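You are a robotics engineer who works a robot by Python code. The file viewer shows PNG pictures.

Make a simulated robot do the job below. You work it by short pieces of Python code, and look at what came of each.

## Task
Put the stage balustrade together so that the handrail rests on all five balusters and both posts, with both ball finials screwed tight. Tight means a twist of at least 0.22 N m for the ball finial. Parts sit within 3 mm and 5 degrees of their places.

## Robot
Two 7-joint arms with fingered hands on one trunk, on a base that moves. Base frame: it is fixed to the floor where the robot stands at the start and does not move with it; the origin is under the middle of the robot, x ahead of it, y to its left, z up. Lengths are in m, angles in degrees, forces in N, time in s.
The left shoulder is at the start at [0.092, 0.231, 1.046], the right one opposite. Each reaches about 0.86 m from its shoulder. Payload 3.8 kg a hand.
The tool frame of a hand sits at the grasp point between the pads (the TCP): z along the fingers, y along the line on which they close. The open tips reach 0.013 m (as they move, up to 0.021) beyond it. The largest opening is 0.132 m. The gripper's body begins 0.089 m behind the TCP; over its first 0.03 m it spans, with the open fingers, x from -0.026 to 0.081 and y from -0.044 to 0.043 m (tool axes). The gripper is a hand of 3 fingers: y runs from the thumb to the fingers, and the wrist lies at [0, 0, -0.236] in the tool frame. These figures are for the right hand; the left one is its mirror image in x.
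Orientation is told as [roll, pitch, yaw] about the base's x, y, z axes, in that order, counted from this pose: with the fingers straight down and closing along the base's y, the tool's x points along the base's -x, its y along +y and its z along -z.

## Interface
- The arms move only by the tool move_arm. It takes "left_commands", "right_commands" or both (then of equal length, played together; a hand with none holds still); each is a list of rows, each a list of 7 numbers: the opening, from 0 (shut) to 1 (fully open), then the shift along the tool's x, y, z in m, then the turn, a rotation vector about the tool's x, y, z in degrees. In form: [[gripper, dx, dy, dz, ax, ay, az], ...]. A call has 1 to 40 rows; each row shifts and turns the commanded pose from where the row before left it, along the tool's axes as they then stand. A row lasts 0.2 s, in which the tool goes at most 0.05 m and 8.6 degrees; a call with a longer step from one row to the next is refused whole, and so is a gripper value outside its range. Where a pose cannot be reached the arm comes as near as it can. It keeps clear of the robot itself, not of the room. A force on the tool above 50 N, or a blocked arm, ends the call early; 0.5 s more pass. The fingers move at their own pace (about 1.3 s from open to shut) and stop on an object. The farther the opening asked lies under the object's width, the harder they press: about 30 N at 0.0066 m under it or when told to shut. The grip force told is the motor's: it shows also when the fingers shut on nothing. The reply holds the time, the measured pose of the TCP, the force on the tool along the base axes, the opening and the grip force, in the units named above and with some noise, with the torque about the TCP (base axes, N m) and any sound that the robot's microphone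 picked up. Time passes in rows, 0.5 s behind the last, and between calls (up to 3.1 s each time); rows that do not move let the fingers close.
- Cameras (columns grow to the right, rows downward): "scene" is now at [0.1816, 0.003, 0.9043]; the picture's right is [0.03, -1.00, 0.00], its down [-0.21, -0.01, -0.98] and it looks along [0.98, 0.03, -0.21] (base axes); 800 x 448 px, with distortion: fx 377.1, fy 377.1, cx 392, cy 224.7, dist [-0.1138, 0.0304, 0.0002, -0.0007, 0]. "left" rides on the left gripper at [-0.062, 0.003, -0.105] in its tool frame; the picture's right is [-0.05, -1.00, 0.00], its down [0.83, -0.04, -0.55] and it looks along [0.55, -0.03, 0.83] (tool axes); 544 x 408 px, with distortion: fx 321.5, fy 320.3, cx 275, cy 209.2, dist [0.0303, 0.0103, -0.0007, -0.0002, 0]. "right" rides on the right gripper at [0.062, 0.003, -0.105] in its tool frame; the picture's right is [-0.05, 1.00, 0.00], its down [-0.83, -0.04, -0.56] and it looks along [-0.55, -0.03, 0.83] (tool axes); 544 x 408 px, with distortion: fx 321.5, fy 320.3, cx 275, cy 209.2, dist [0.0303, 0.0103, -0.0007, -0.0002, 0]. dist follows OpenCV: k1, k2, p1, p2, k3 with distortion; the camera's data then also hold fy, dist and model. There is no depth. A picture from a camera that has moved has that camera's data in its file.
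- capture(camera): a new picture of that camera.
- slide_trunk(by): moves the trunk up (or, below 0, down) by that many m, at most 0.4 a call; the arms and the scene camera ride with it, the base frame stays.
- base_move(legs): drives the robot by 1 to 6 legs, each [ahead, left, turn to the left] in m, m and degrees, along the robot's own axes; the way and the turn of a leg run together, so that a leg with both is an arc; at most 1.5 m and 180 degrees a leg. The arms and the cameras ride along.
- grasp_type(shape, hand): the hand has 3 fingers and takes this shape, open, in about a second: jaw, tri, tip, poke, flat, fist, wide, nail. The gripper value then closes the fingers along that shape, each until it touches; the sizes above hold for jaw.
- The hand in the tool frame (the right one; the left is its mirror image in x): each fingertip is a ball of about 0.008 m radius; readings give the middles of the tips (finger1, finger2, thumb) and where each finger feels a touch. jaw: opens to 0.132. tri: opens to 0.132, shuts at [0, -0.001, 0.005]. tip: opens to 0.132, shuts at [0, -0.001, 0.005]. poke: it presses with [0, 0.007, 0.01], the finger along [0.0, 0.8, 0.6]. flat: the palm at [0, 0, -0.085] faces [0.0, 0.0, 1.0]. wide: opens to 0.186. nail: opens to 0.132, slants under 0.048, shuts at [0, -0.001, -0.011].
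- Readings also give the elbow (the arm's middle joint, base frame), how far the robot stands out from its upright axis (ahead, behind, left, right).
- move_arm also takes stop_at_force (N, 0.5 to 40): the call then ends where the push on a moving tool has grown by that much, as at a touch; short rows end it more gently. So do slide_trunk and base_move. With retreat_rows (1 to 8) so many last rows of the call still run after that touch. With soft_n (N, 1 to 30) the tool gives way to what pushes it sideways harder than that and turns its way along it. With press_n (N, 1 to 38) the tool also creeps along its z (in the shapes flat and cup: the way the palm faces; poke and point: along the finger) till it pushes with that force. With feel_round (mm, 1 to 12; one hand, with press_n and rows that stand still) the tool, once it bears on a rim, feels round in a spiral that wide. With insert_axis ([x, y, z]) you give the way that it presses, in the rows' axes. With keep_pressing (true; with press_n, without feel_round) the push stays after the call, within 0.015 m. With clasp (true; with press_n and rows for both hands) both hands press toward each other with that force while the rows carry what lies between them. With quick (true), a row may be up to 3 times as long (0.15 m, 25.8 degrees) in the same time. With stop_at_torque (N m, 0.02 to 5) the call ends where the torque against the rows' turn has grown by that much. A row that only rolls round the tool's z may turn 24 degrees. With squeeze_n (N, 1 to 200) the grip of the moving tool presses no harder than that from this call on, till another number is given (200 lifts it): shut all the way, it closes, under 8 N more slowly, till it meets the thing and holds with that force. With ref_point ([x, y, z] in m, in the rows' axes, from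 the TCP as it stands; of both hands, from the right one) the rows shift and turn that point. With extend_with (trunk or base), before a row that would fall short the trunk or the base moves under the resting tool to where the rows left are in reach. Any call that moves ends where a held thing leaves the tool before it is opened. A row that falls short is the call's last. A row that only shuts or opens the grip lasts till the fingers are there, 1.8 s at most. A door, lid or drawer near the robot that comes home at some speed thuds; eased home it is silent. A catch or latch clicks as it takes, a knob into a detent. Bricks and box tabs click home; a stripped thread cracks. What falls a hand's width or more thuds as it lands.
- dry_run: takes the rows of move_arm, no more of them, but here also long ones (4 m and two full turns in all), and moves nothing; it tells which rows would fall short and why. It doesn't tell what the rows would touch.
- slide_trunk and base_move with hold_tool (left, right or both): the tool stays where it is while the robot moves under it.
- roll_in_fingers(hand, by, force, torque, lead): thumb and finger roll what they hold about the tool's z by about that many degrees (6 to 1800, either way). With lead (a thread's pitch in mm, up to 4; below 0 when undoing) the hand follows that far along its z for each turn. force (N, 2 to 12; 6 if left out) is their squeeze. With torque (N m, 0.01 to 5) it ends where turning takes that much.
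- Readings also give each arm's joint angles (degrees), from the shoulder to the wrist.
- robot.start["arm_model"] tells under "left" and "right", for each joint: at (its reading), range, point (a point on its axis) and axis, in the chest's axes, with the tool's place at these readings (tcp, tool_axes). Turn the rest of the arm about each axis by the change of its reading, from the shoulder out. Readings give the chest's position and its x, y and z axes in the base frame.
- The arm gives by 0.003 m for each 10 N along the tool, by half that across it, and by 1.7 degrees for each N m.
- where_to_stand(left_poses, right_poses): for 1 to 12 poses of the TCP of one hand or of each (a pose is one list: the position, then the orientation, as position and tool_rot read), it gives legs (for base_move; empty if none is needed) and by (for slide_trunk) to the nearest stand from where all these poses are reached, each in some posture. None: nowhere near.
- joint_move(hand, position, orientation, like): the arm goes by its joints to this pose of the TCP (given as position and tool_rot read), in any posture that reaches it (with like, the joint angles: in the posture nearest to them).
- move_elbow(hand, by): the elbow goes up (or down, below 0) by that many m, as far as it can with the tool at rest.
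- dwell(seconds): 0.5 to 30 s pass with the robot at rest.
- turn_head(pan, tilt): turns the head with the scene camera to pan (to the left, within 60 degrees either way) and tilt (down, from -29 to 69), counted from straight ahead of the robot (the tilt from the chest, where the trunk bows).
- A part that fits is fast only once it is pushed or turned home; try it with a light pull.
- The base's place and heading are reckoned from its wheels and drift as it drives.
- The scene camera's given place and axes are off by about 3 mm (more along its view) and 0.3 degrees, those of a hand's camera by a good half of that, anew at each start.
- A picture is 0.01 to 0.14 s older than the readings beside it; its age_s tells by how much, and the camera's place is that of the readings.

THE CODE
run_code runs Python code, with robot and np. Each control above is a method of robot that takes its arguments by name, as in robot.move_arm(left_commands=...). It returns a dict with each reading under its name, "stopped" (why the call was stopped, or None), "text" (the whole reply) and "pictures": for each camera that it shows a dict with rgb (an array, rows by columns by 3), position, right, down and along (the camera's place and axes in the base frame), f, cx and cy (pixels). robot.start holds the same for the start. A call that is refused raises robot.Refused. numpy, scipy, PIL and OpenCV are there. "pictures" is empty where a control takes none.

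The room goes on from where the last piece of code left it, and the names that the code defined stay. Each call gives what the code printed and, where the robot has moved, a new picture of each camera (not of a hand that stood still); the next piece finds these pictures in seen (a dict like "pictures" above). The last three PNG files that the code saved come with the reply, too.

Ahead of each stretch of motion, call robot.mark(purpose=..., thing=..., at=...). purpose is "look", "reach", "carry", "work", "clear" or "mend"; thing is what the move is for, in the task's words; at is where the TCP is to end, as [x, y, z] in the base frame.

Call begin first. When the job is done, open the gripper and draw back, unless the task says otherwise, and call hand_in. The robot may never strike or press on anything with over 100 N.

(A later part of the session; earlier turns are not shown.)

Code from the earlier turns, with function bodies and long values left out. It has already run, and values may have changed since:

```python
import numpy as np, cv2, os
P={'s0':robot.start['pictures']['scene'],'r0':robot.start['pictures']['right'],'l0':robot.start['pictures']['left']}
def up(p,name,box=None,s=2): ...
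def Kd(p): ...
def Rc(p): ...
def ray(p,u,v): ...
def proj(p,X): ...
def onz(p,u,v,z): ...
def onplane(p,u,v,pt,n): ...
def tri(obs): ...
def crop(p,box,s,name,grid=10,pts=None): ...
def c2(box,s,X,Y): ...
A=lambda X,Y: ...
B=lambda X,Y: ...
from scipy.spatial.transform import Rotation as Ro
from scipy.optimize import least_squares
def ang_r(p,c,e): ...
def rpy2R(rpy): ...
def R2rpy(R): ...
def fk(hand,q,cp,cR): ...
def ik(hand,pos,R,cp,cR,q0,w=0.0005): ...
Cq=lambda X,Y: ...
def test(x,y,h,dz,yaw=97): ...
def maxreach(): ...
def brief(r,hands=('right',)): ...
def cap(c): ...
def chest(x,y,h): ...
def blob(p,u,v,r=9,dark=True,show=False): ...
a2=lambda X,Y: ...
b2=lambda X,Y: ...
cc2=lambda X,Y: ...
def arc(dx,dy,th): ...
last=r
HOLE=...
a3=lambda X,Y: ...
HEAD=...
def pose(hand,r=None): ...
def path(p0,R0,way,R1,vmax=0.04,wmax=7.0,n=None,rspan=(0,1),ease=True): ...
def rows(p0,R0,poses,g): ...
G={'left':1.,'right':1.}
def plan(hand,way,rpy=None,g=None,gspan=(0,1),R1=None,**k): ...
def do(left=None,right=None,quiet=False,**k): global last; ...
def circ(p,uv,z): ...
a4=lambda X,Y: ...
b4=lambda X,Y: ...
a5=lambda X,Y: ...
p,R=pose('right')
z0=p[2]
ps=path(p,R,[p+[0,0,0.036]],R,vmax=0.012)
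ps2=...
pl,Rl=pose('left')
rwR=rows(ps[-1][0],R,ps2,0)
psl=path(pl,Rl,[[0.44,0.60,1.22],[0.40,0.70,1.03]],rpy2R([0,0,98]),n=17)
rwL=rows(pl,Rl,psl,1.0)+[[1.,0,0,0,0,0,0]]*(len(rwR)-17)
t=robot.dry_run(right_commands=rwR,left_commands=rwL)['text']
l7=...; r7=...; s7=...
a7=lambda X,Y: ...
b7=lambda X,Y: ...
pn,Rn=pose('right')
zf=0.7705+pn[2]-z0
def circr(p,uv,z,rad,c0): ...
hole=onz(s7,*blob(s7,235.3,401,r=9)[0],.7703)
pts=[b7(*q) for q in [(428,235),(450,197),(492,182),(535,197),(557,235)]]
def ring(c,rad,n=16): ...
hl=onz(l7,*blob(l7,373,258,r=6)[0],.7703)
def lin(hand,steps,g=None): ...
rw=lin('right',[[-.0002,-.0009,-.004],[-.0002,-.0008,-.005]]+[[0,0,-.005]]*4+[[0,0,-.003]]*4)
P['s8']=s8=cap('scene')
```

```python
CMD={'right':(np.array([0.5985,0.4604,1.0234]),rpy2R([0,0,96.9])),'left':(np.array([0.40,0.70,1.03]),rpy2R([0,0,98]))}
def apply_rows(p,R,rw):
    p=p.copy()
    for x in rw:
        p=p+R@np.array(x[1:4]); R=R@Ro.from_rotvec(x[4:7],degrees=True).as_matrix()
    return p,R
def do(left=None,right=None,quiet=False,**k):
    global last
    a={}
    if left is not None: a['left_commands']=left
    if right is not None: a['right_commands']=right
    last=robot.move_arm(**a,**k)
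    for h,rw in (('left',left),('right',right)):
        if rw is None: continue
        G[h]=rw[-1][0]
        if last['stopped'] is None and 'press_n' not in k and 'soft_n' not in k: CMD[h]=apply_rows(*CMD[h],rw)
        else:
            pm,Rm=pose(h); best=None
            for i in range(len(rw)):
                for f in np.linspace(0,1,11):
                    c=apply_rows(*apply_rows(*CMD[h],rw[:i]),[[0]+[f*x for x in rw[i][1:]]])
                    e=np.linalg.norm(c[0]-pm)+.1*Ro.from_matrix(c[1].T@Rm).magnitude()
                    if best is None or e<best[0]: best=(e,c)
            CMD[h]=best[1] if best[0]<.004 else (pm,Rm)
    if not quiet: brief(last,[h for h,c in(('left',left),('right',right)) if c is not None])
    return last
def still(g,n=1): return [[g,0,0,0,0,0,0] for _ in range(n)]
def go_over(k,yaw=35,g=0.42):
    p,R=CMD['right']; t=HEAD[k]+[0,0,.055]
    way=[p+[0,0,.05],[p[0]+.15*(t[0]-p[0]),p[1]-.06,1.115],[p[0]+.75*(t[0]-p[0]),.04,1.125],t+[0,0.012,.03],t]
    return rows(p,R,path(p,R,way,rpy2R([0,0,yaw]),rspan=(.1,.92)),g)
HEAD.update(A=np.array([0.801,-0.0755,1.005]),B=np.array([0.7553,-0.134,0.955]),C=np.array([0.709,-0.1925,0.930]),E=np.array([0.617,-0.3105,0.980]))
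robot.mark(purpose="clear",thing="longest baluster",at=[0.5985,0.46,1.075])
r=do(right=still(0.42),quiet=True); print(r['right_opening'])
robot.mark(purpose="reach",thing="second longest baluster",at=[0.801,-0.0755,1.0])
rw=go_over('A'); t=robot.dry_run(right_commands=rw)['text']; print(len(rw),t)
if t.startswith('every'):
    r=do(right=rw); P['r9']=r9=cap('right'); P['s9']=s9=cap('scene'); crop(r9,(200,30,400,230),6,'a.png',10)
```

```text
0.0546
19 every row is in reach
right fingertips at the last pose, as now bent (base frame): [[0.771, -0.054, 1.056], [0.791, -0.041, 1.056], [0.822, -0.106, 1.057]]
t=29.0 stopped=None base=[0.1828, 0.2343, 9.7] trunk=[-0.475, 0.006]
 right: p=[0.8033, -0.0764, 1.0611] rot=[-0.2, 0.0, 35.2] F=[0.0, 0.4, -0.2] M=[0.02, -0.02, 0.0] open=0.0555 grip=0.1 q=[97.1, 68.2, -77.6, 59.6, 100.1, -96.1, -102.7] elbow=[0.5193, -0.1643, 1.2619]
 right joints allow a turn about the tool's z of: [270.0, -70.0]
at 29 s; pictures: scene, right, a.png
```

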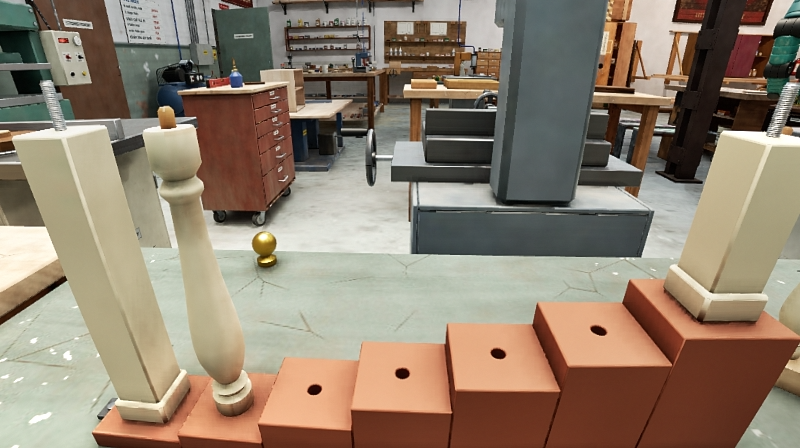

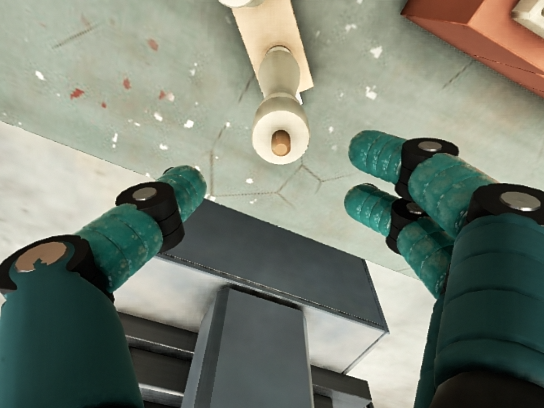

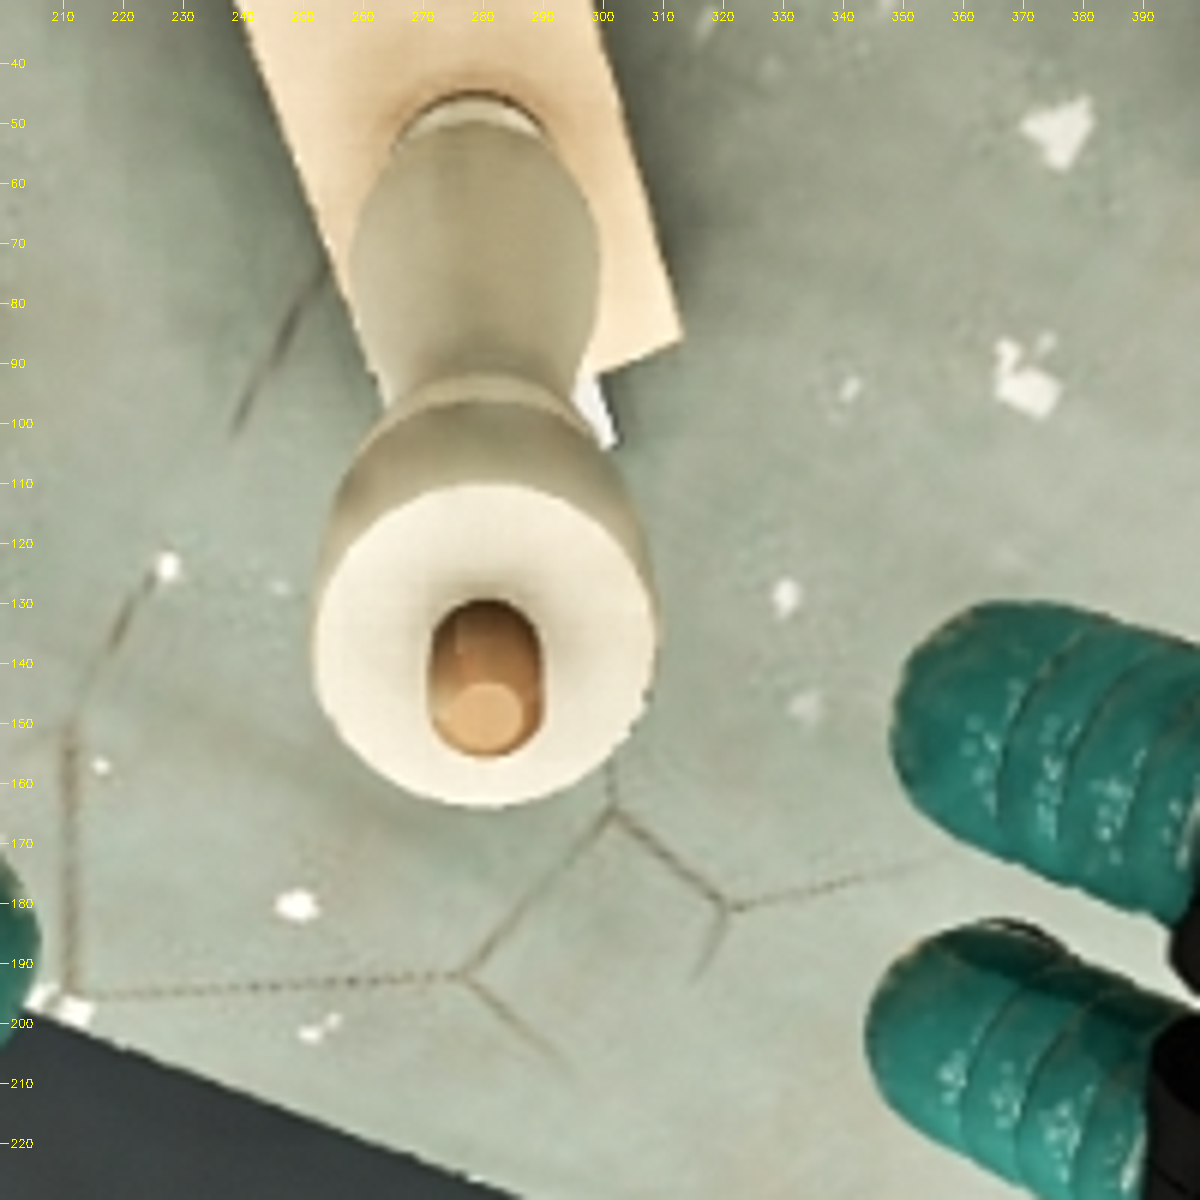

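```python
from scipy import ndimage as nd
def edgecirc(p,c0,rad,span=0.004,angs=None,sign=-1,fixr=False,it=3,chan=None):
    im=p['rgb'].astype(float); im=im.mean(2) if chan is None else im@np.array(chan,float)
    c=np.array(c0,float); angs=np.radians(np.arange(0,360,6) if angs is None else angs); r_=rad
    for j in range(it):
        rr=r_+np.linspace(-span,span,61); E_=[];W=[]
        for a in angs:
            X=c+np.outer(rr,[np.cos(a),np.sin(a),0]); uv=proj(p,X)
            v=nd.map_coordinates(im,[uv[:,1],uv[:,0]],order=1,mode='nearest'); g=nd.gaussian_filter1d(v,2.0,order=1)
            g=np.abs(g) if sign==0 else sign*g
            i=g.argmax(); E_.append(X[i,:2]); W.append(g[i])
        E_=np.array(E_); W=np.sqrt(np.clip(np.array(W)/np.percentile(W,75),0,1))
        s=least_squares(lambda x:W*(np.linalg.norm(E_-x[:2],axis=1)-(rad if fixr else x[2])),[c[0],c[1],r_],loss='cauchy',f_scale=.0003,x_scale=.001)
        c[:2]=s.x[:2]; r_=rad if fixr else s.x[2]; span=max(span*.55,.0015)
    return c,r_,np.median(np.abs(s.fun))
DIA=dict(A=.030,B=.0272,C=.0258,D=.0312,E=.0286)
c,rad,e=edgecirc(r9,HEAD['A'],DIA['A']/2,.005); print(c,rad*2,e, circ(r9,[a4(*q) for q in [(313,645),(656,645),(487,483),(485,808)]],1.005))
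def grip(k,c,depth):
    p,R=CMD['right']; pm,_=pose('right')
    t=np.r_[c[:2],c[2]-depth]-R@np.array([0.0029,0.0008,0])
    t[:2]-=0.5*(pm-p)[:2]+np.array([0.0005,0])
    rw=rows(p,R,path(p,R,[t],R,vmax=.02),G['right'])+still(0.)
    r=do(right=rw); print(r['right_fingertips'])
    return r
if abs(rad*2-DIA['A'])<.002:
    r=grip('A',c,.0055); P['r10']=r10=cap('right'); crop(r10,(150,0,420,290),4,'a.png',20)
    print(edgecirc(r10,c,DIA['A']/2,.004,sign=0))
```

```text
[ 0.8038 -0.076   1.005 ] 0.02968494582479863 6.99311005503852e-05 (array([ 0.8038, -0.076 ,  1.005 ]), np.float64(0.014949786956541531))
t=32.2 stopped=None base=[0.1828, 0.2342, 9.7] trunk=[-0.475, 0.006]
 right: p=[0.8061, -0.0773, 1.0005] rot=[-0.2, 0.0, 35.2] F=[0.6, 0.3, -0.4] M=[-0.02, 0.02, -0.02] open=0.0244 grip=17.3 q=[90.7, 67.4, -77.1, 61.8, 98.7, -89.9, -101.6] elbow=[0.5247, -0.1675, 1.2325]
 right_touch: [[0.0097, 0.0159, 0.0052], [-0.0083, 0.0154, 0.0048], [0.0011, -0.0135, 0.0045]]
 right joints allow a turn about the tool's z of: [270.0, -70.0]
[[0.0121, 0.0216, 0.0053], [-0.0126, 0.0194, 0.005], [-0.0005, -0.0202, 0.0043]]
(array([ 0.8032, -0.0767,  1.005 ]), np.float64(0.014644499301642177), np.float64(3.8595237727470134e-05))
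at 32 s; pictures: scene, right, a.png
```

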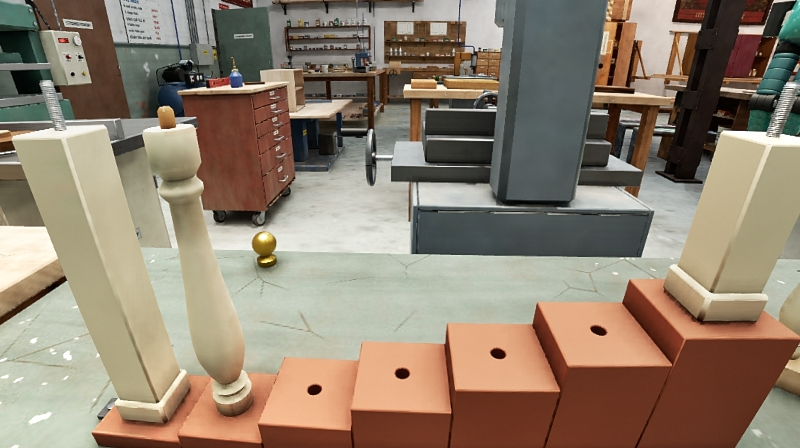

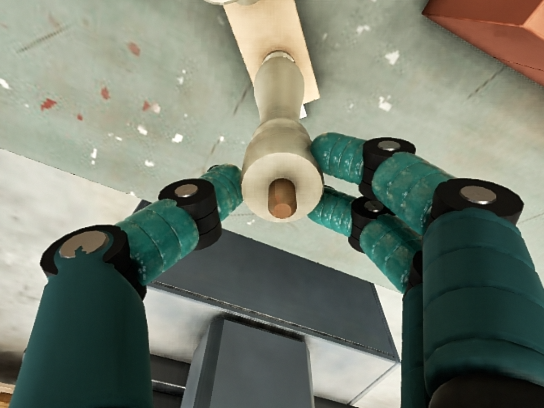

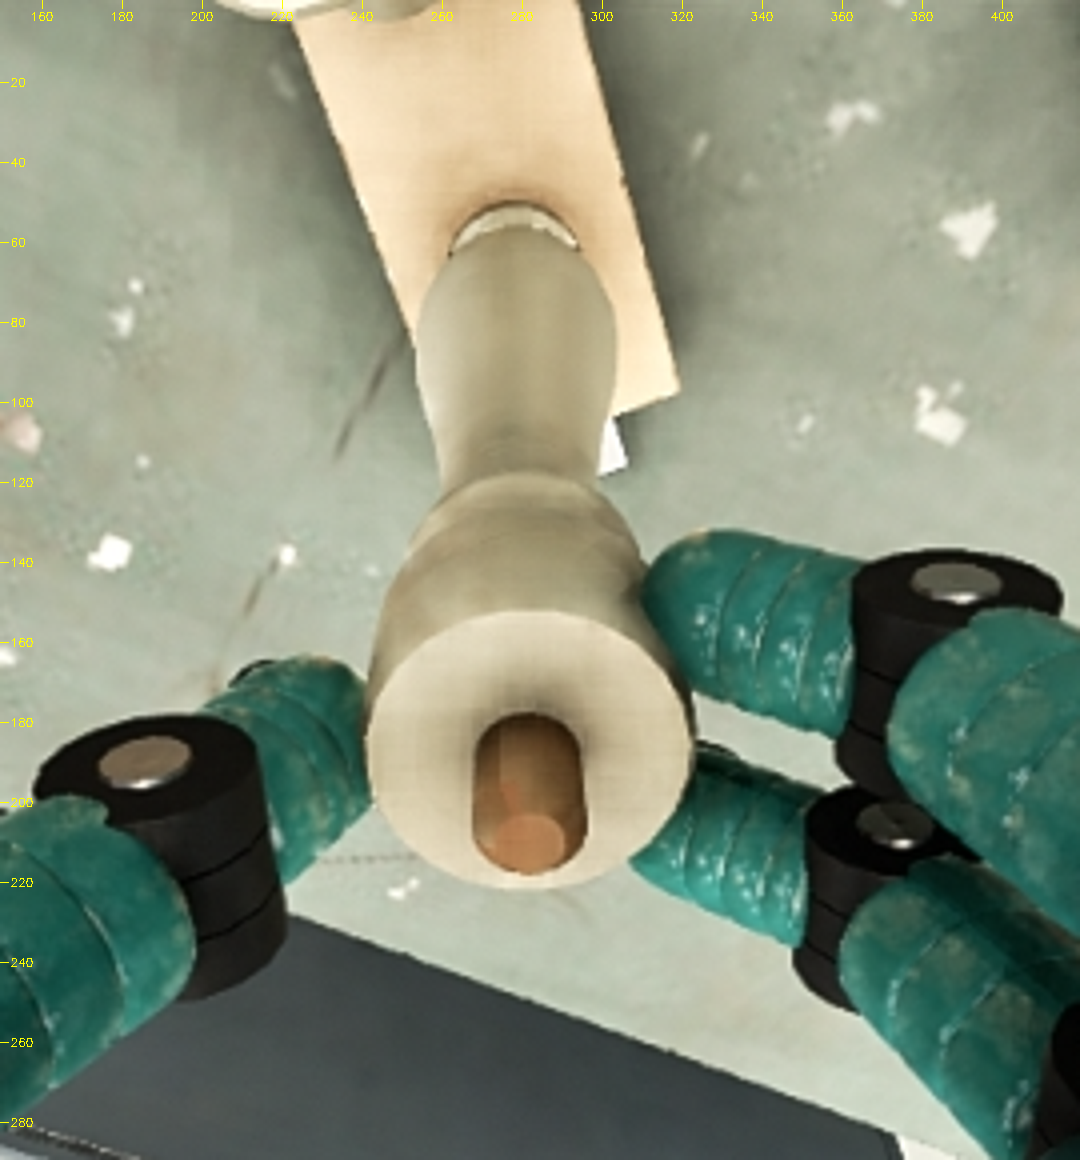

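```python
Z0={}
def carry(k,mid,yaw=97,hover=0.030):
    p,R=CMD['right']; z0=pose('right')[0][2]; Z0[k]=z0
    end=np.r_[HOLE[k][:2]+[0.0003,0.0012],z0+HOLE[k][2]-.7705+hover]
    ps=path(p,R,[p+[0,0,0.028]],R,vmax=0.011,n=3,ease=False)
    ps=[(p+[0,0,d],R) for d in (.004,.012,.024)]
    way=[p+[0,0,.045]]+[np.array([x,y,z0+dz]) for x,y,dz in mid]+[end+[0,0,.012],end]
    ps2=path(ps[-1][0],R,way,rpy2R([0,0,yaw]),rspan=(.08,.92))
    rw=rows(p,R,ps+ps2,0.); t=robot.dry_run(right_commands=rw)['text']; print(len(rw),t)
    return rw if t.startswith('every') else None
def hover_check(k,frad):
    s=cap('scene'); rr=cap('right'); pn,Rn=pose('right'); zf=.7705+pn[2]-Z0[k]
    hole=HOLE[k].copy()
    d=np.array(s['position'])-hole; a0=np.degrees(np.arctan2(d[1],d[0]))
    angs=a0+np.r_[np.arange(-75,-24,4),np.arange(25,76,4)]
    c,rad,e=edgecirc(s,np.r_[hole[:2],zf],frad,.005,angs=angs,sign=1,fixr=True,chan=[1,-1,0])
    print('scene foot - hole',c-hole,e)
    u,v=proj(s,c)[0]; u,v=int(u),int(v)
    crop(s,(u-40,v-35,u+40,v+45),11,'a.png',10,pts=np.r_[proj(s,ring(c,frad)),proj(s,ring(hole,.006,8))])
    crop(rr,(210,0,340,130),7,'b.png',10,pts=proj(rr,ring(np.r_[hole[:2]+[.002,-.001],zf],frad)))
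    return s,rr,c
robot.mark(purpose="carry",thing="second longest baluster",at=[0.6085,0.38,1.025])
rw=carry('A',[(0.775,0.03,.085),(0.735,0.16,.10),(0.69,0.30,.10),(0.63,0.37,.088)])
if rw: r=do(right=rw); s11,r11,c=hover_check('A',.016)
```

```text
20 every row is in reach
right fingertips at the last pose, as now bent (base frame): [[0.59, 0.365, 1.051], [0.589, 0.39, 1.051], [0.629, 0.382, 1.052]]
t=36.6 stopped=None base=[0.1828, 0.2342, 9.7] trunk=[-0.475, 0.006]
 right: p=[0.6095, 0.3816, 1.0549] rot=[-0.3, 0.1, 97.1] F=[0.6, 0.1, -2.0] M=[-0.01, 0.02, 0.0] open=0.0242 grip=25.1 q=[110.5, 23.9, -73.8, 76.1, 102.0, -93.3, -101.5] elbow=[0.5581, 0.0877, 1.2684]
 right_touch: [[0.0098, 0.0157, 0.005], [-0.0082, 0.0153, 0.0042], [0.001, -0.0137, 0.0028]]
 right joints allow a turn about the tool's z of: [300.0, -70.0]
scene foot - hole [0.0022 0.0028 0.0296] 0.0001748308148301169
at 37 s; pictures: scene, right, a.png, b.png
```

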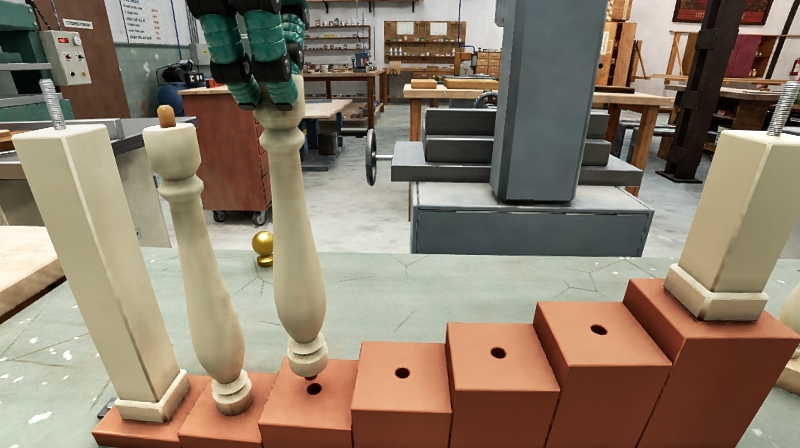

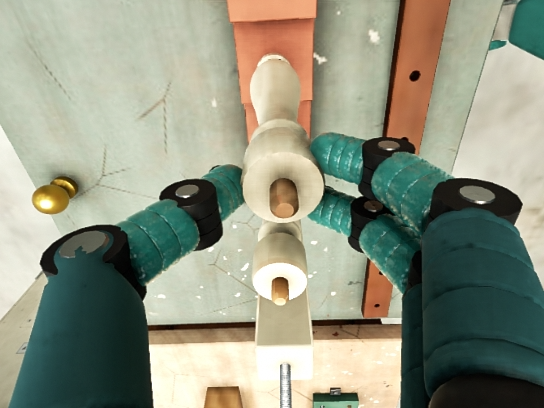

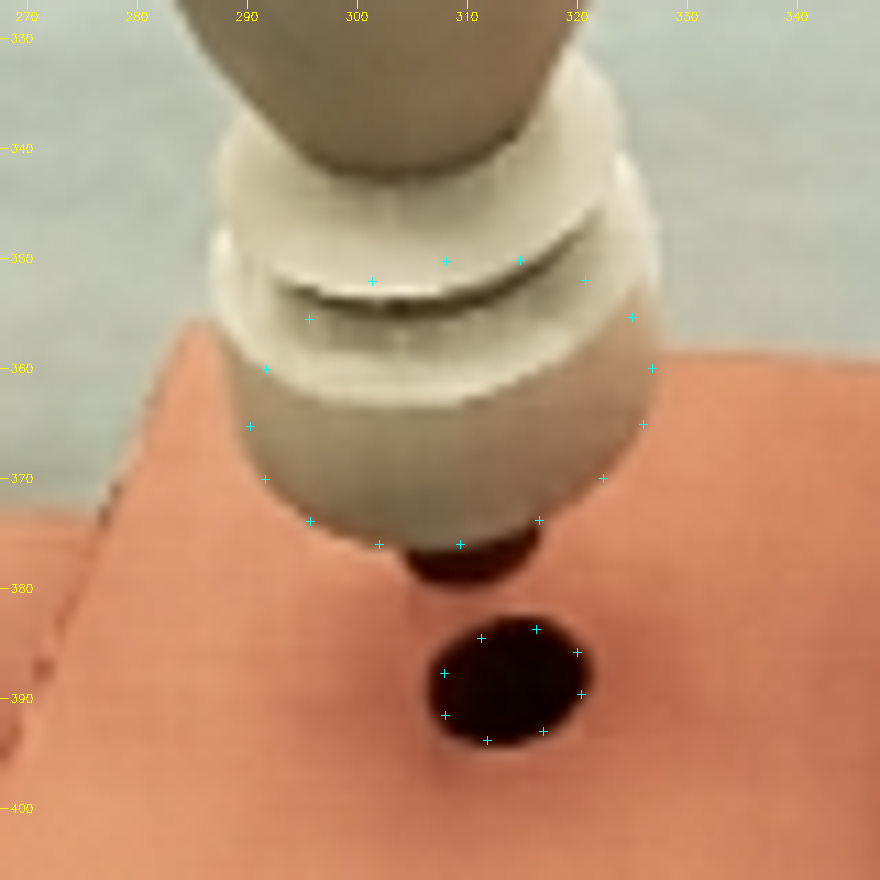

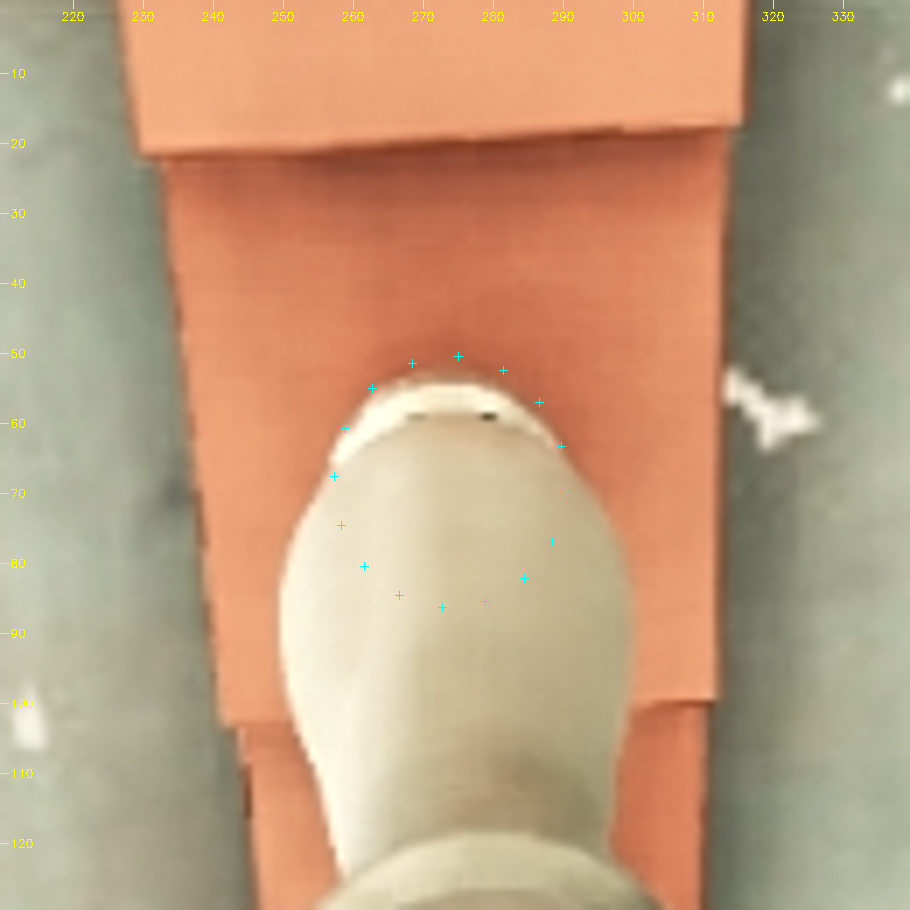

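```python
def seat(k,corr):
    p,R=CMD['right']; zs=Z0[k]+HOLE[k][2]-.7705; h=pose('right')[0][2]-zs
    corr=np.array(corr); st=[np.r_[corr/2,-.004],np.r_[corr/2,-.005]]; rem=h-.009-.005; n=int(np.ceil(rem/.005))
    st+=[[0,0,-rem/n]]*n+[[0,0,-.003]]*4
    rw=[[0.]+[float(x) for x in R.T@np.array(s,float)]+[0,0,0] for s in st]
    r=do(right=rw,stop_at_force=6); e=pose('right')[0][2]-zs; print('above seat by',round(e,4)); return abs(e)<.0015
def leave(k,name,nk,nname):
    global r
    robot.mark(purpose="clear",thing=name,at=list(CMD['right'][0]+[0,0,.05]))
    r=do(right=still(0.42),quiet=True)
    robot.mark(purpose="reach",thing=nname,at=list(HEAD[nk]-[0,0,.005]))
    rw=go_over(nk); t=robot.dry_run(right_commands=rw)['text']; print(len(rw),t)
    if t.startswith('every'):
        r=do(right=rw); rr=cap('right')
        c,rad,e=edgecirc(rr,HEAD[nk],DIA[nk]/2,.005); print(c,rad*2,e)
        crop(rr,(200,30,400,230),4,'a.png',10,pts=proj(rr,ring(c,rad))); return c
def go_over(k,yaw=35,g=0.42):
    p,R=CMD['right']; t=HEAD[k]+[0,0,.055]
    way=[p+[0,0,.05],[p[0]+.1*(t[0]-p[0]),p[1]-.04,1.112],[p[0]+.55*(t[0]-p[0]),.04,1.118],t+[0,0.025,.035],t]
    return rows(p,R,path(p,R,way,rpy2R([0,0,yaw]),rspan=(.1,.92)),g)
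if seat('A',[-.0014,-.0025]): c=leave('A','second longest baluster','E','middle baluster')
```

```text
t=39.2 stopped=stopped in row 10 (right hand): the force on the tool changed by as much as was asked; the commanded pose now lies on the row's line, as far along as the tool got base=[0.1828, 0.2342, 9.7] trunk=[-0.475, 0.006]
 right: p=[0.6082, 0.3774, 1.0264] rot=[-0.3, 0.1, 97.0] F=[-0.1, 0.1, 1.1] M=[-0.01, -0.03, -0.02] open=0.0245 grip=24.5 q=[107.4, 24.0, -74.8, 78.4, 99.6, -91.1, -100.4] elbow=[0.56, 0.0822, 1.2495]
 right_touch: [[0.0099, 0.0159, 0.0059], [-0.0078, 0.0144, 0.0043], [0.0018, -0.014, 0.0032]]
 right joints allow a turn about the tool's z of: [300.0, -70.0]
 stopped in row 10 (right hand): the force on the tool changed by as much as was asked; the commanded pose now lies on the row's line, as far along as the tool got
above seat by 0.0011
22 every row is in reach
right fingertips at the last pose, as now bent (base frame): [[0.587, -0.289, 1.031], [0.607, -0.275, 1.031], [0.638, -0.34, 1.032]]
t=45.4 stopped=None base=[0.1828, 0.2342, 9.7] trunk=[-0.475, 0.006]
 right: p=[0.6176, -0.3111, 1.0355] rot=[0.0, 0.2, 35.2] F=[0.1, 0.1, 0.6] M=[0.0, 0.01, -0.01] open=0.0552 grip=0.1 q=[77.0, 112.2, -75.4, 86.6, 109.1, -85.3, -122.8] elbow=[0.3198, -0.2959, 1.288]
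 right joints allow a turn about the tool's z of: [290.0, -50.0]
[ 0.6192 -0.3115  0.98  ] 0.028257736150075166 8.95775220561356e-05
at 45 s; pictures: scene, right, a.png
```

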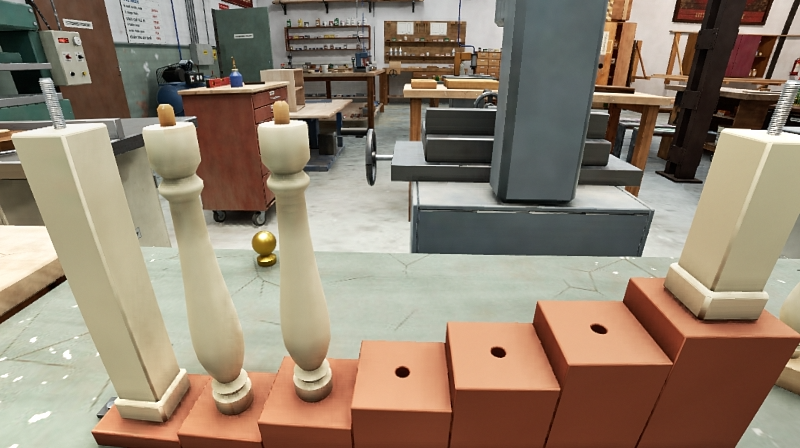

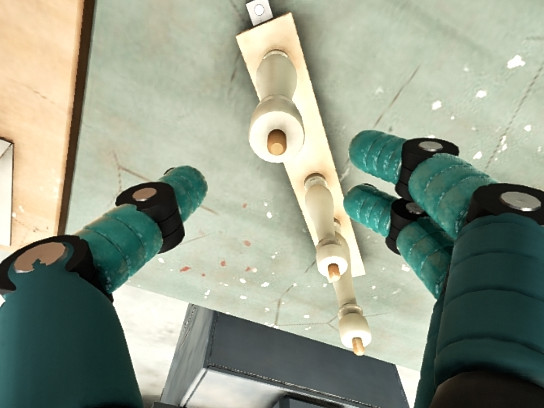

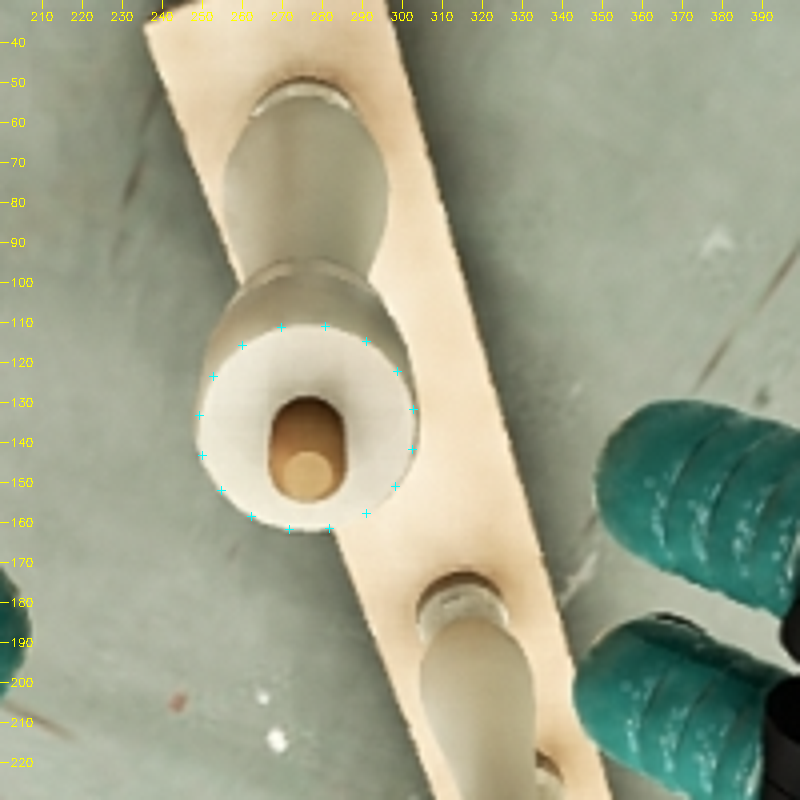

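```python
r=grip('E',c,.0045)
if len(r.get('right_touch',[]))==3:
    robot.mark(purpose="carry",thing="middle baluster",at=[0.618,0.30,1.026])
    rw=carry('E',[(0.585,-0.19,.08),(0.555,0.0,.10),(0.548,0.17,.11),(0.582,0.28,.108)])
    if rw: r=do(right=rw); s12,r12,c=hover_check('E',.0153)
```

```text
t=48.8 stopped=None base=[0.1828, 0.2342, 9.7] trunk=[-0.475, 0.006]
 right: p=[0.6198, -0.312, 0.9758] rot=[0.0, 0.2, 35.0] F=[0.2, 0.2, 0.5] M=[-0.01, 0.04, 0.01] open=0.0231 grip=17.2 q=[71.6, 110.3, -79.3, 88.1, 109.4, -75.4, -122.5] elbow=[0.3306, -0.2947, 1.2802]
 right_touch: [[0.01, 0.0129, 0.0049], [-0.0077, 0.0133, 0.0055], [0.0002, -0.0146, 0.0046]]
 right joints allow a turn about the tool's z of: [290.0, -50.0]
[[0.0114, 0.0185, 0.005], [-0.0116, 0.0173, 0.0046], [-0.0001, -0.0209, 0.004]]
23 every row is in reach
right fingertips at the last pose, as now bent (base frame): [[0.603, 0.286, 1.05], [0.601, 0.31, 1.05], [0.641, 0.303, 1.051]]
t=53.9 stopped=None base=[0.1828, 0.2342, 9.7] trunk=[-0.475, 0.006]
 right: p=[0.6196, 0.3001, 1.0537] rot=[0.0, 0.4, 96.9] F=[-0.8, 0.1, -0.5] M=[0.0, -0.02, -0.01] open=0.022 grip=25.3 q=[106.2, 37.2, -72.7, 89.8, 102.0, -93.7, -101.5] elbow=[0.5708, 0.0113, 1.2667]
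 right_touch: [[0.0102, 0.013, 0.0049], [-0.0086, 0.0136, 0.0051], [-0.0014, -0.0134, 0.0047]]
 right joints allow a turn about the tool's z of: [310.0, -70.0]
scene foot - hole [0.0021 0.0023 0.0281] 0.00014577227654567624
at 54 s; pictures: scene, right, a.png, b.png
```

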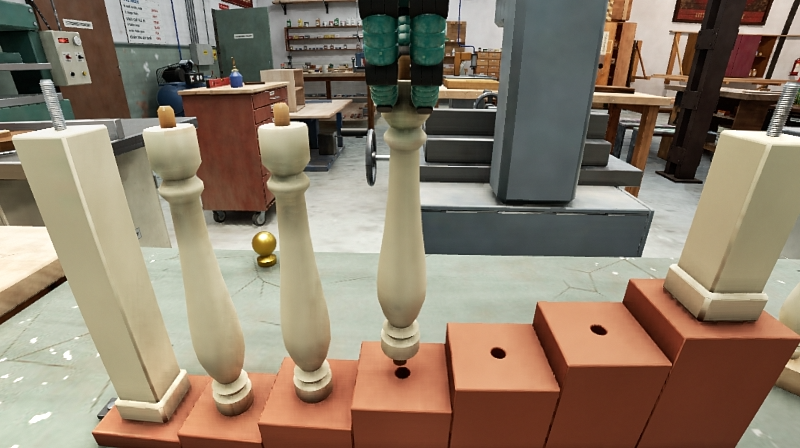

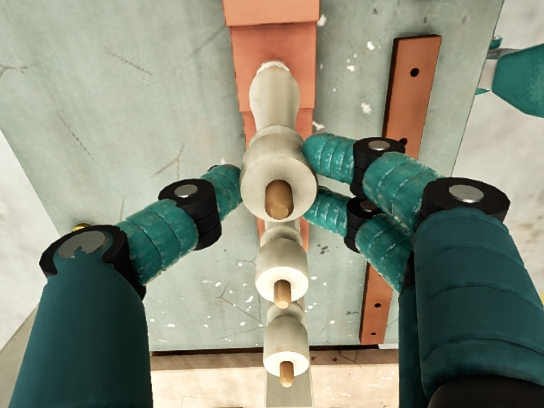

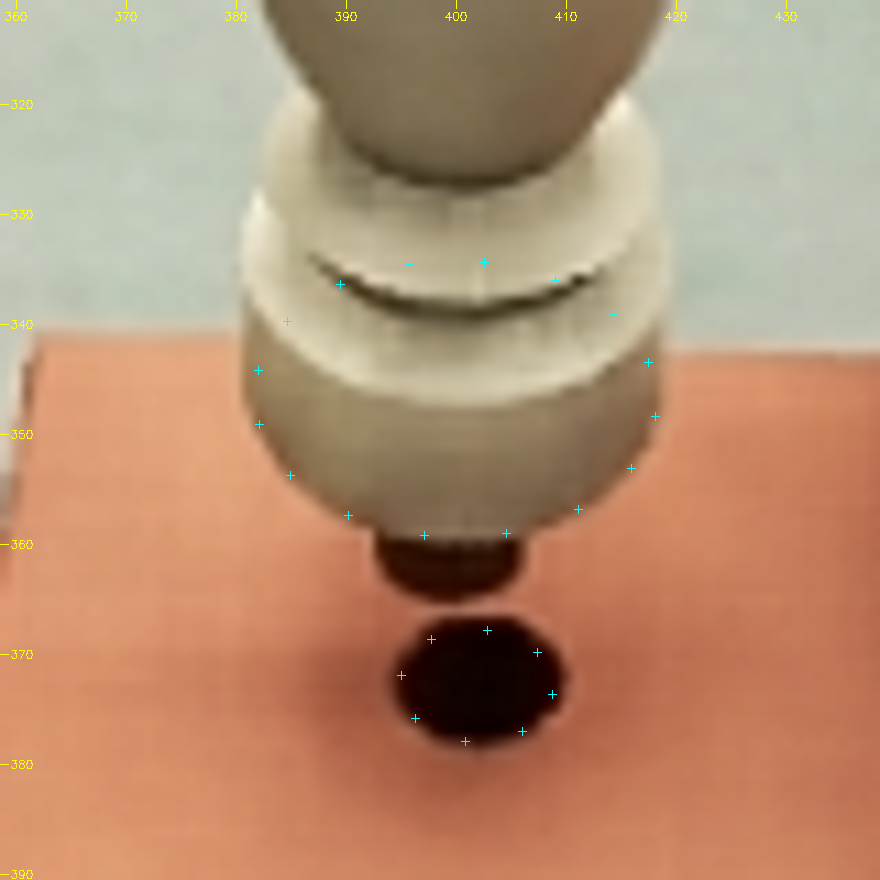

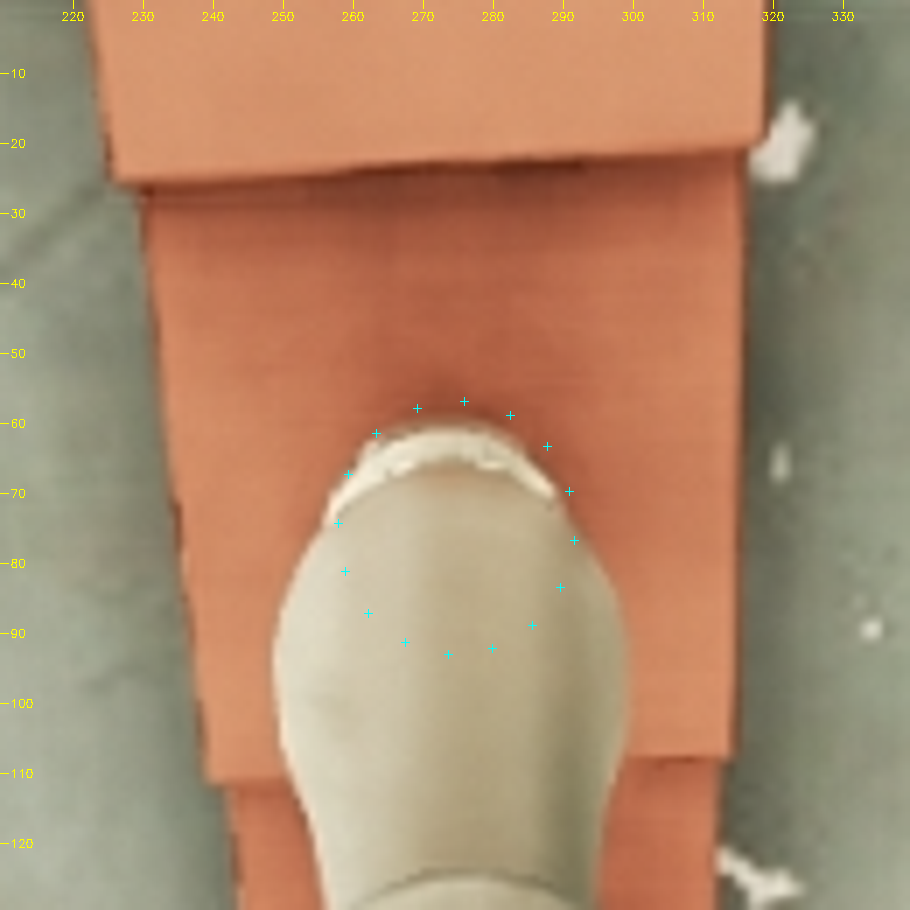

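```python
if seat('E',[-.0016,-.0021]): c=leave('E','middle baluster','B','second shortest baluster')
```

```text
t=56.3 stopped=stopped in row 9 (right hand): the force on the tool changed by as much as was asked; the commanded pose now lies on the row's line, as far along as the tool got base=[0.1828, 0.2342, 9.7] trunk=[-0.475, 0.006]
 right: p=[0.618, 0.2999, 1.0271] rot=[-0.2, 0.2, 96.8] F=[0.8, -0.7, 0.9] M=[0.02, -0.05, 0.01] open=0.0224 grip=24.8 q=[103.5, 37.1, -73.6, 91.8, 99.5, -91.6, -100.4] elbow=[0.5664, 0.006, 1.2505]
 right_touch: [[0.01, 0.0128, 0.0048], [-0.0079, 0.0116, 0.0032], [-0.0018, -0.0138, 0.0041]]
 right joints allow a turn about the tool's z of: [310.0, -70.0]
 stopped in row 9 (right hand): the force on the tool changed by as much as was asked; the commanded pose now lies on the row's line, as far along as the tool got
above seat by 0.0015
17 every row is in reach
right fingertips at the last pose, as now bent (base frame): [[0.725, -0.112, 1.005], [0.745, -0.099, 1.005], [0.776, -0.164, 1.006]]
t=61.4 stopped=None base=[0.1828, 0.2343, 9.7] trunk=[-0.475, 0.006]
 right: p=[0.7562, -0.1346, 1.0121] rot=[-0.2, 0.2, 34.8] F=[-0.4, -0.2, -0.1] M=[-0.02, -0.02, 0.01] open=0.055 grip=0.1 q=[86.5, 81.0, -74.4, 75.4, 100.2, -89.7, -101.5] elbow=[0.471, -0.2273, 1.2467]
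 right joints allow a turn about the tool's z of: [270.0, -70.0]
[ 0.7575 -0.1335  0.955 ] 0.026811202909316826 0.00010408274907216302
at 61 s; pictures: scene, right, a.png
```

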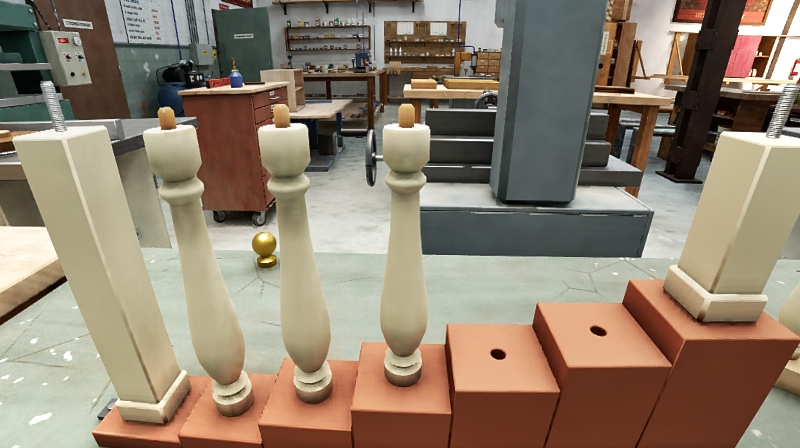

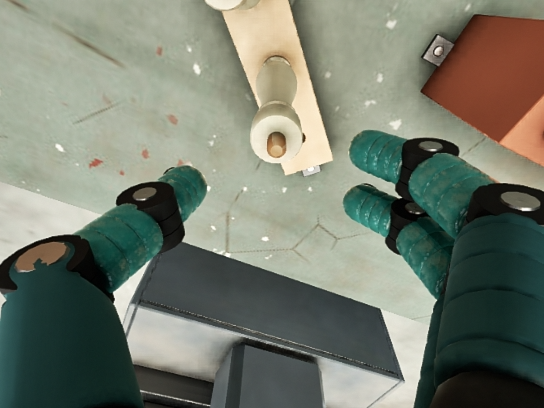

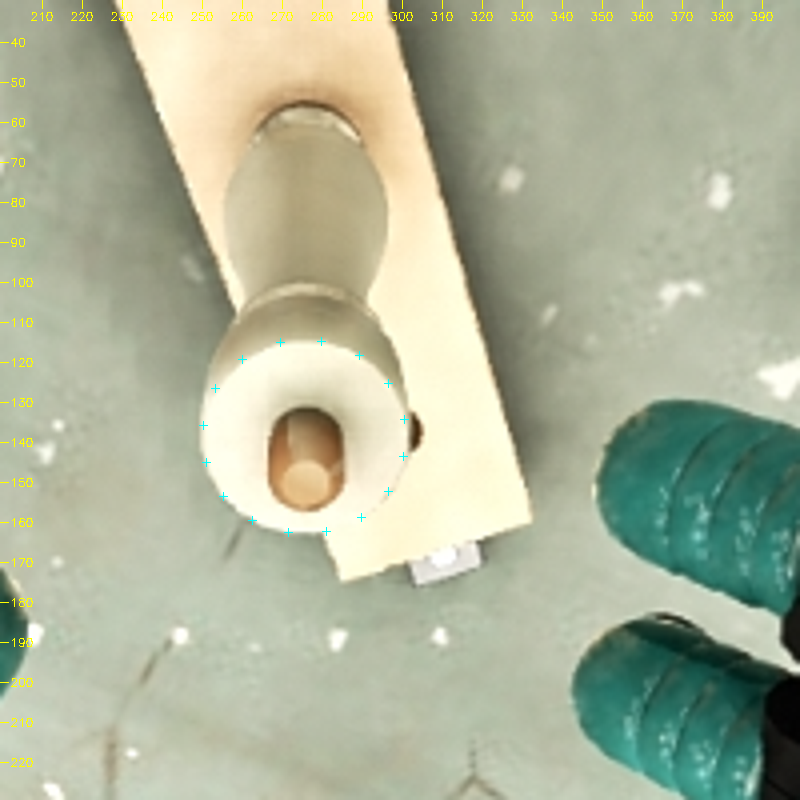

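```python
def carry(k,mid,yaw=97,hover=0.030,off=(-0.0008,-0.0006)):
    p,R=CMD['right']; z0=pose('right')[0][2]; Z0[k]=z0
    end=np.r_[HOLE[k][:2]+off,z0+HOLE[k][2]-.7705+hover]
    ps=[(p+[0,0,d],R) for d in (.004,.012,.024)]
    way=[p+[0,0,.045]]+[np.array([x,y,z0+dz]) for x,y,dz in mid]+[end+[0,0,.012],end]
    ps2=path(ps[-1][0],R,way,rpy2R([0,0,yaw]),rspan=(.08,.92))
    rw=rows(p,R,ps+ps2,0.); t=robot.dry_run(right_commands=rw)['text']; print(len(rw),t)
    return rw if t.startswith('every') else None
r=grip('B',c,.0035)
if len(r.get('right_touch',[]))==3:
    robot.mark(purpose="carry",thing="second shortest baluster",at=[0.627,0.22,1.027])
    rw=carry('B',[(0.758,-0.06,.095),(0.748,0.06,.13),(0.715,0.17,.14),(0.662,0.215,.135)])
    if rw: r=do(right=rw); s13,r13,c=hover_check('B',.0146)
```

```text
t=64.7 stopped=None base=[0.1828, 0.2342, 9.7] trunk=[-0.475, 0.006]
 right: p=[0.7592, -0.1322, 0.9524] rot=[-0.2, 0.2, 34.8] F=[0.0, -0.2, 0.5] M=[0.01, -0.02, -0.02] open=0.0219 grip=0.1 q=[82.6, 79.0, -77.8, 75.5, 99.6, -82.1, -101.2] elbow=[0.4785, -0.2207, 1.224]
 right_touch: [[0.0087, 0.0131, 0.0065], None, [0.0019, -0.0133, 0.0048]]
 right joints allow a turn about the tool's z of: [270.0, -70.0]
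[[0.0121, 0.0202, 0.0061], [-0.0124, 0.0166, 0.0051], [-0.0008, -0.0214, 0.0036]]
18 every row is in reach
right fingertips at the last pose, as now bent (base frame): [[0.609, 0.205, 1.05], [0.609, 0.229, 1.051], [0.649, 0.222, 1.052]]
t=68.9 stopped=None base=[0.1828, 0.2342, 9.7] trunk=[-0.475, 0.006]
 right: p=[0.6275, 0.2176, 1.0572] rot=[0.2, 0.1, 96.8] F=[0.6, -1.0, -1.0] M=[0.01, 0.03, -0.02] open=0.0205 grip=24.9 q=[101.8, 50.7, -70.4, 100.1, 102.7, -94.7, -105.0] elbow=[0.5578, -0.0704, 1.263]
 right_touch: [[0.0109, 0.0146, 0.0052], [-0.0074, 0.0083, 0.004], [0.0023, -0.0113, 0.0031]]
 right joints allow a turn about the tool's z of: [310.0, -60.0]
scene foot - hole [ 0.003  -0.0042  0.03  ] 0.00011384396625405717
at 69 s; pictures: scene, right, a.png, b.png
```

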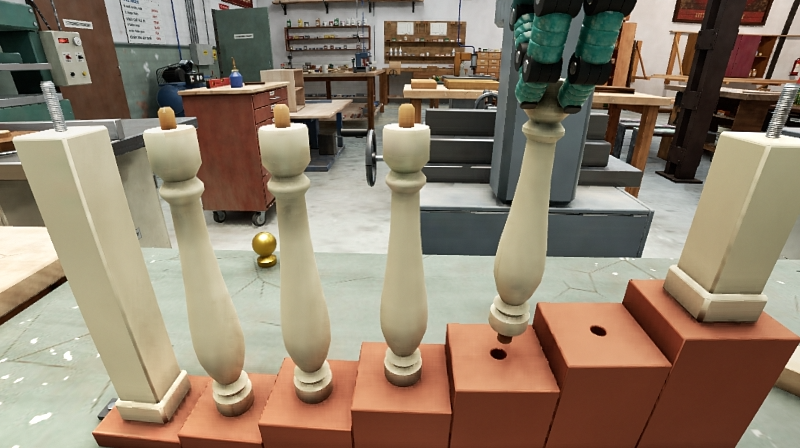

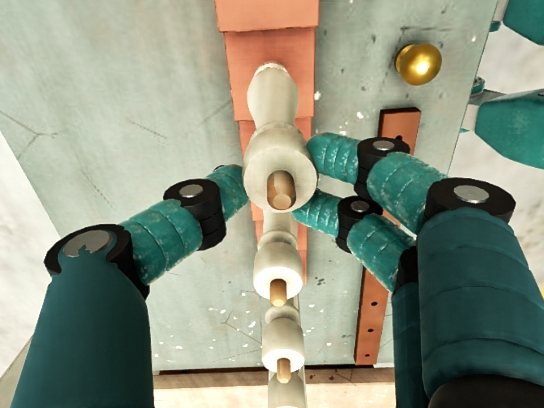

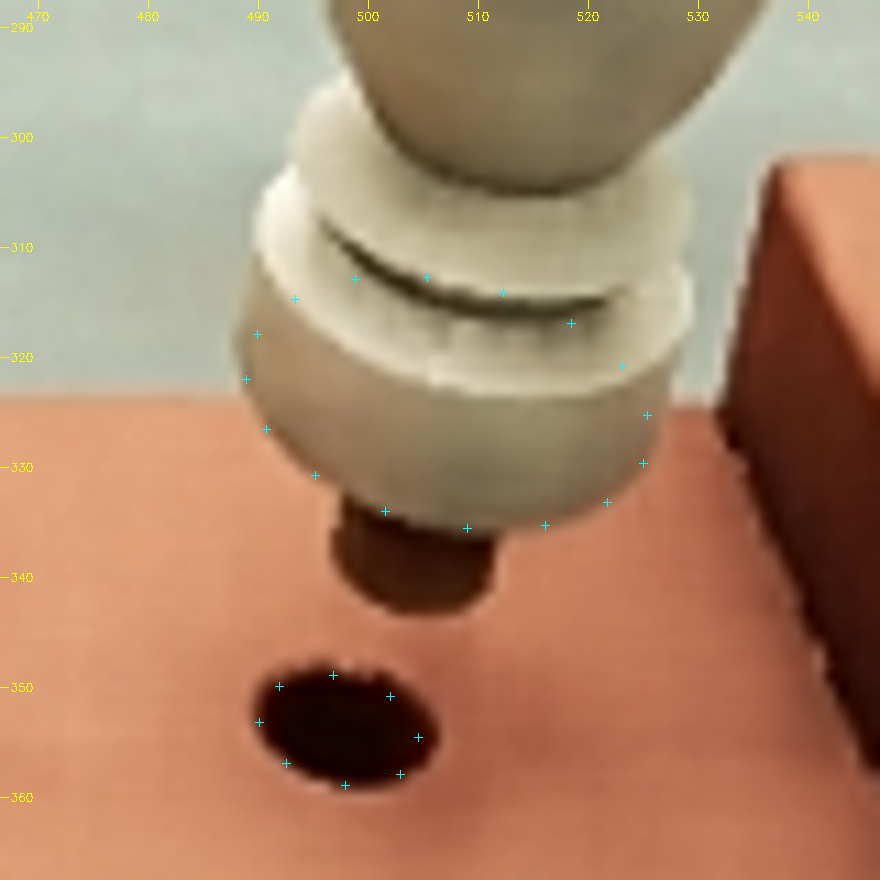

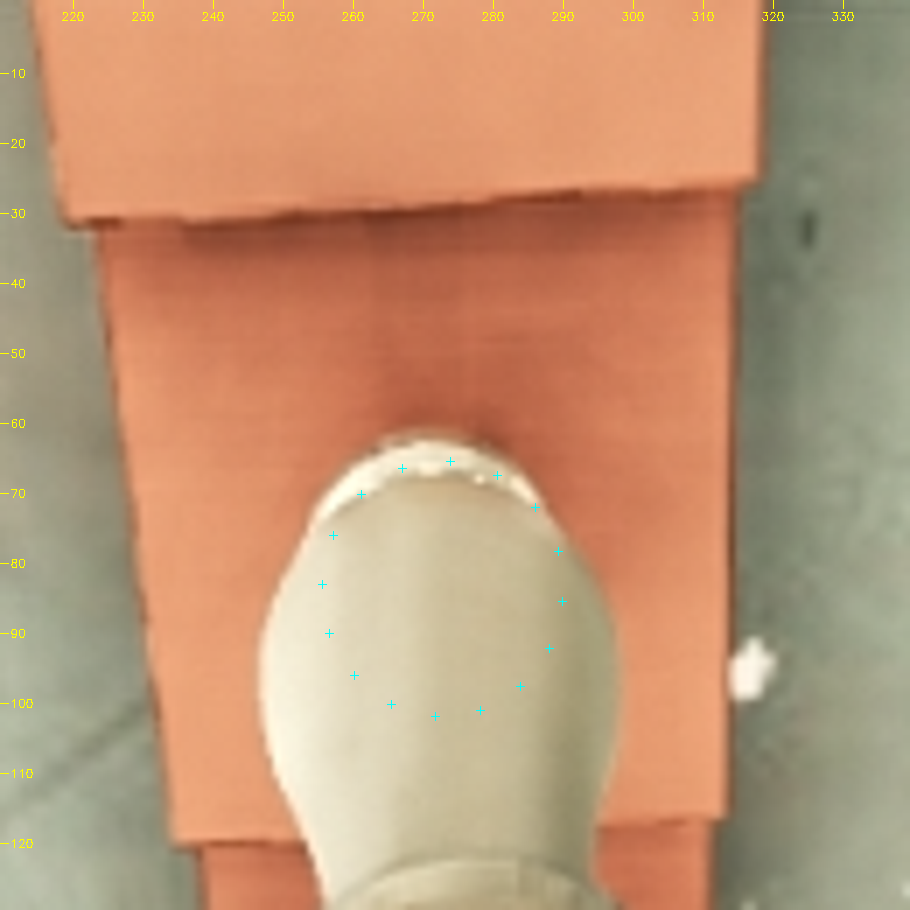

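```python
if seat('B',[-.0024,.0034]): c=leave('B','second shortest baluster','C','shortest baluster')
```

```text
t=71.5 stopped=stopped in row 10 (right hand): the force on the tool changed by as much as was asked; the commanded pose now lies on the row's line, as far along as the tool got base=[0.1828, 0.2342, 9.7] trunk=[-0.476, 0.006]
 right: p=[0.6241, 0.2229, 1.0256] rot=[0.2, 0.1, 96.8] F=[0.2, -0.1, 0.8] M=[0.0, -0.01, 0.02] open=0.0208 grip=25.3 q=[98.9, 49.4, -71.5, 101.3, 99.6, -92.3, -103.7] elbow=[0.562, -0.0654, 1.2466]
 right_touch: [[0.0098, 0.014, 0.0049], [-0.0082, 0.0087, 0.0046], [0.0014, -0.0121, 0.0034]]
 right joints allow a turn about the tool's z of: [280.0, -70.0]
 stopped in row 10 (right hand): the force on the tool changed by as much as was asked; the commanded pose now lies on the row's line, as far along as the tool got
above seat by -0.0016
at 72 s; pictures: scene, right
```

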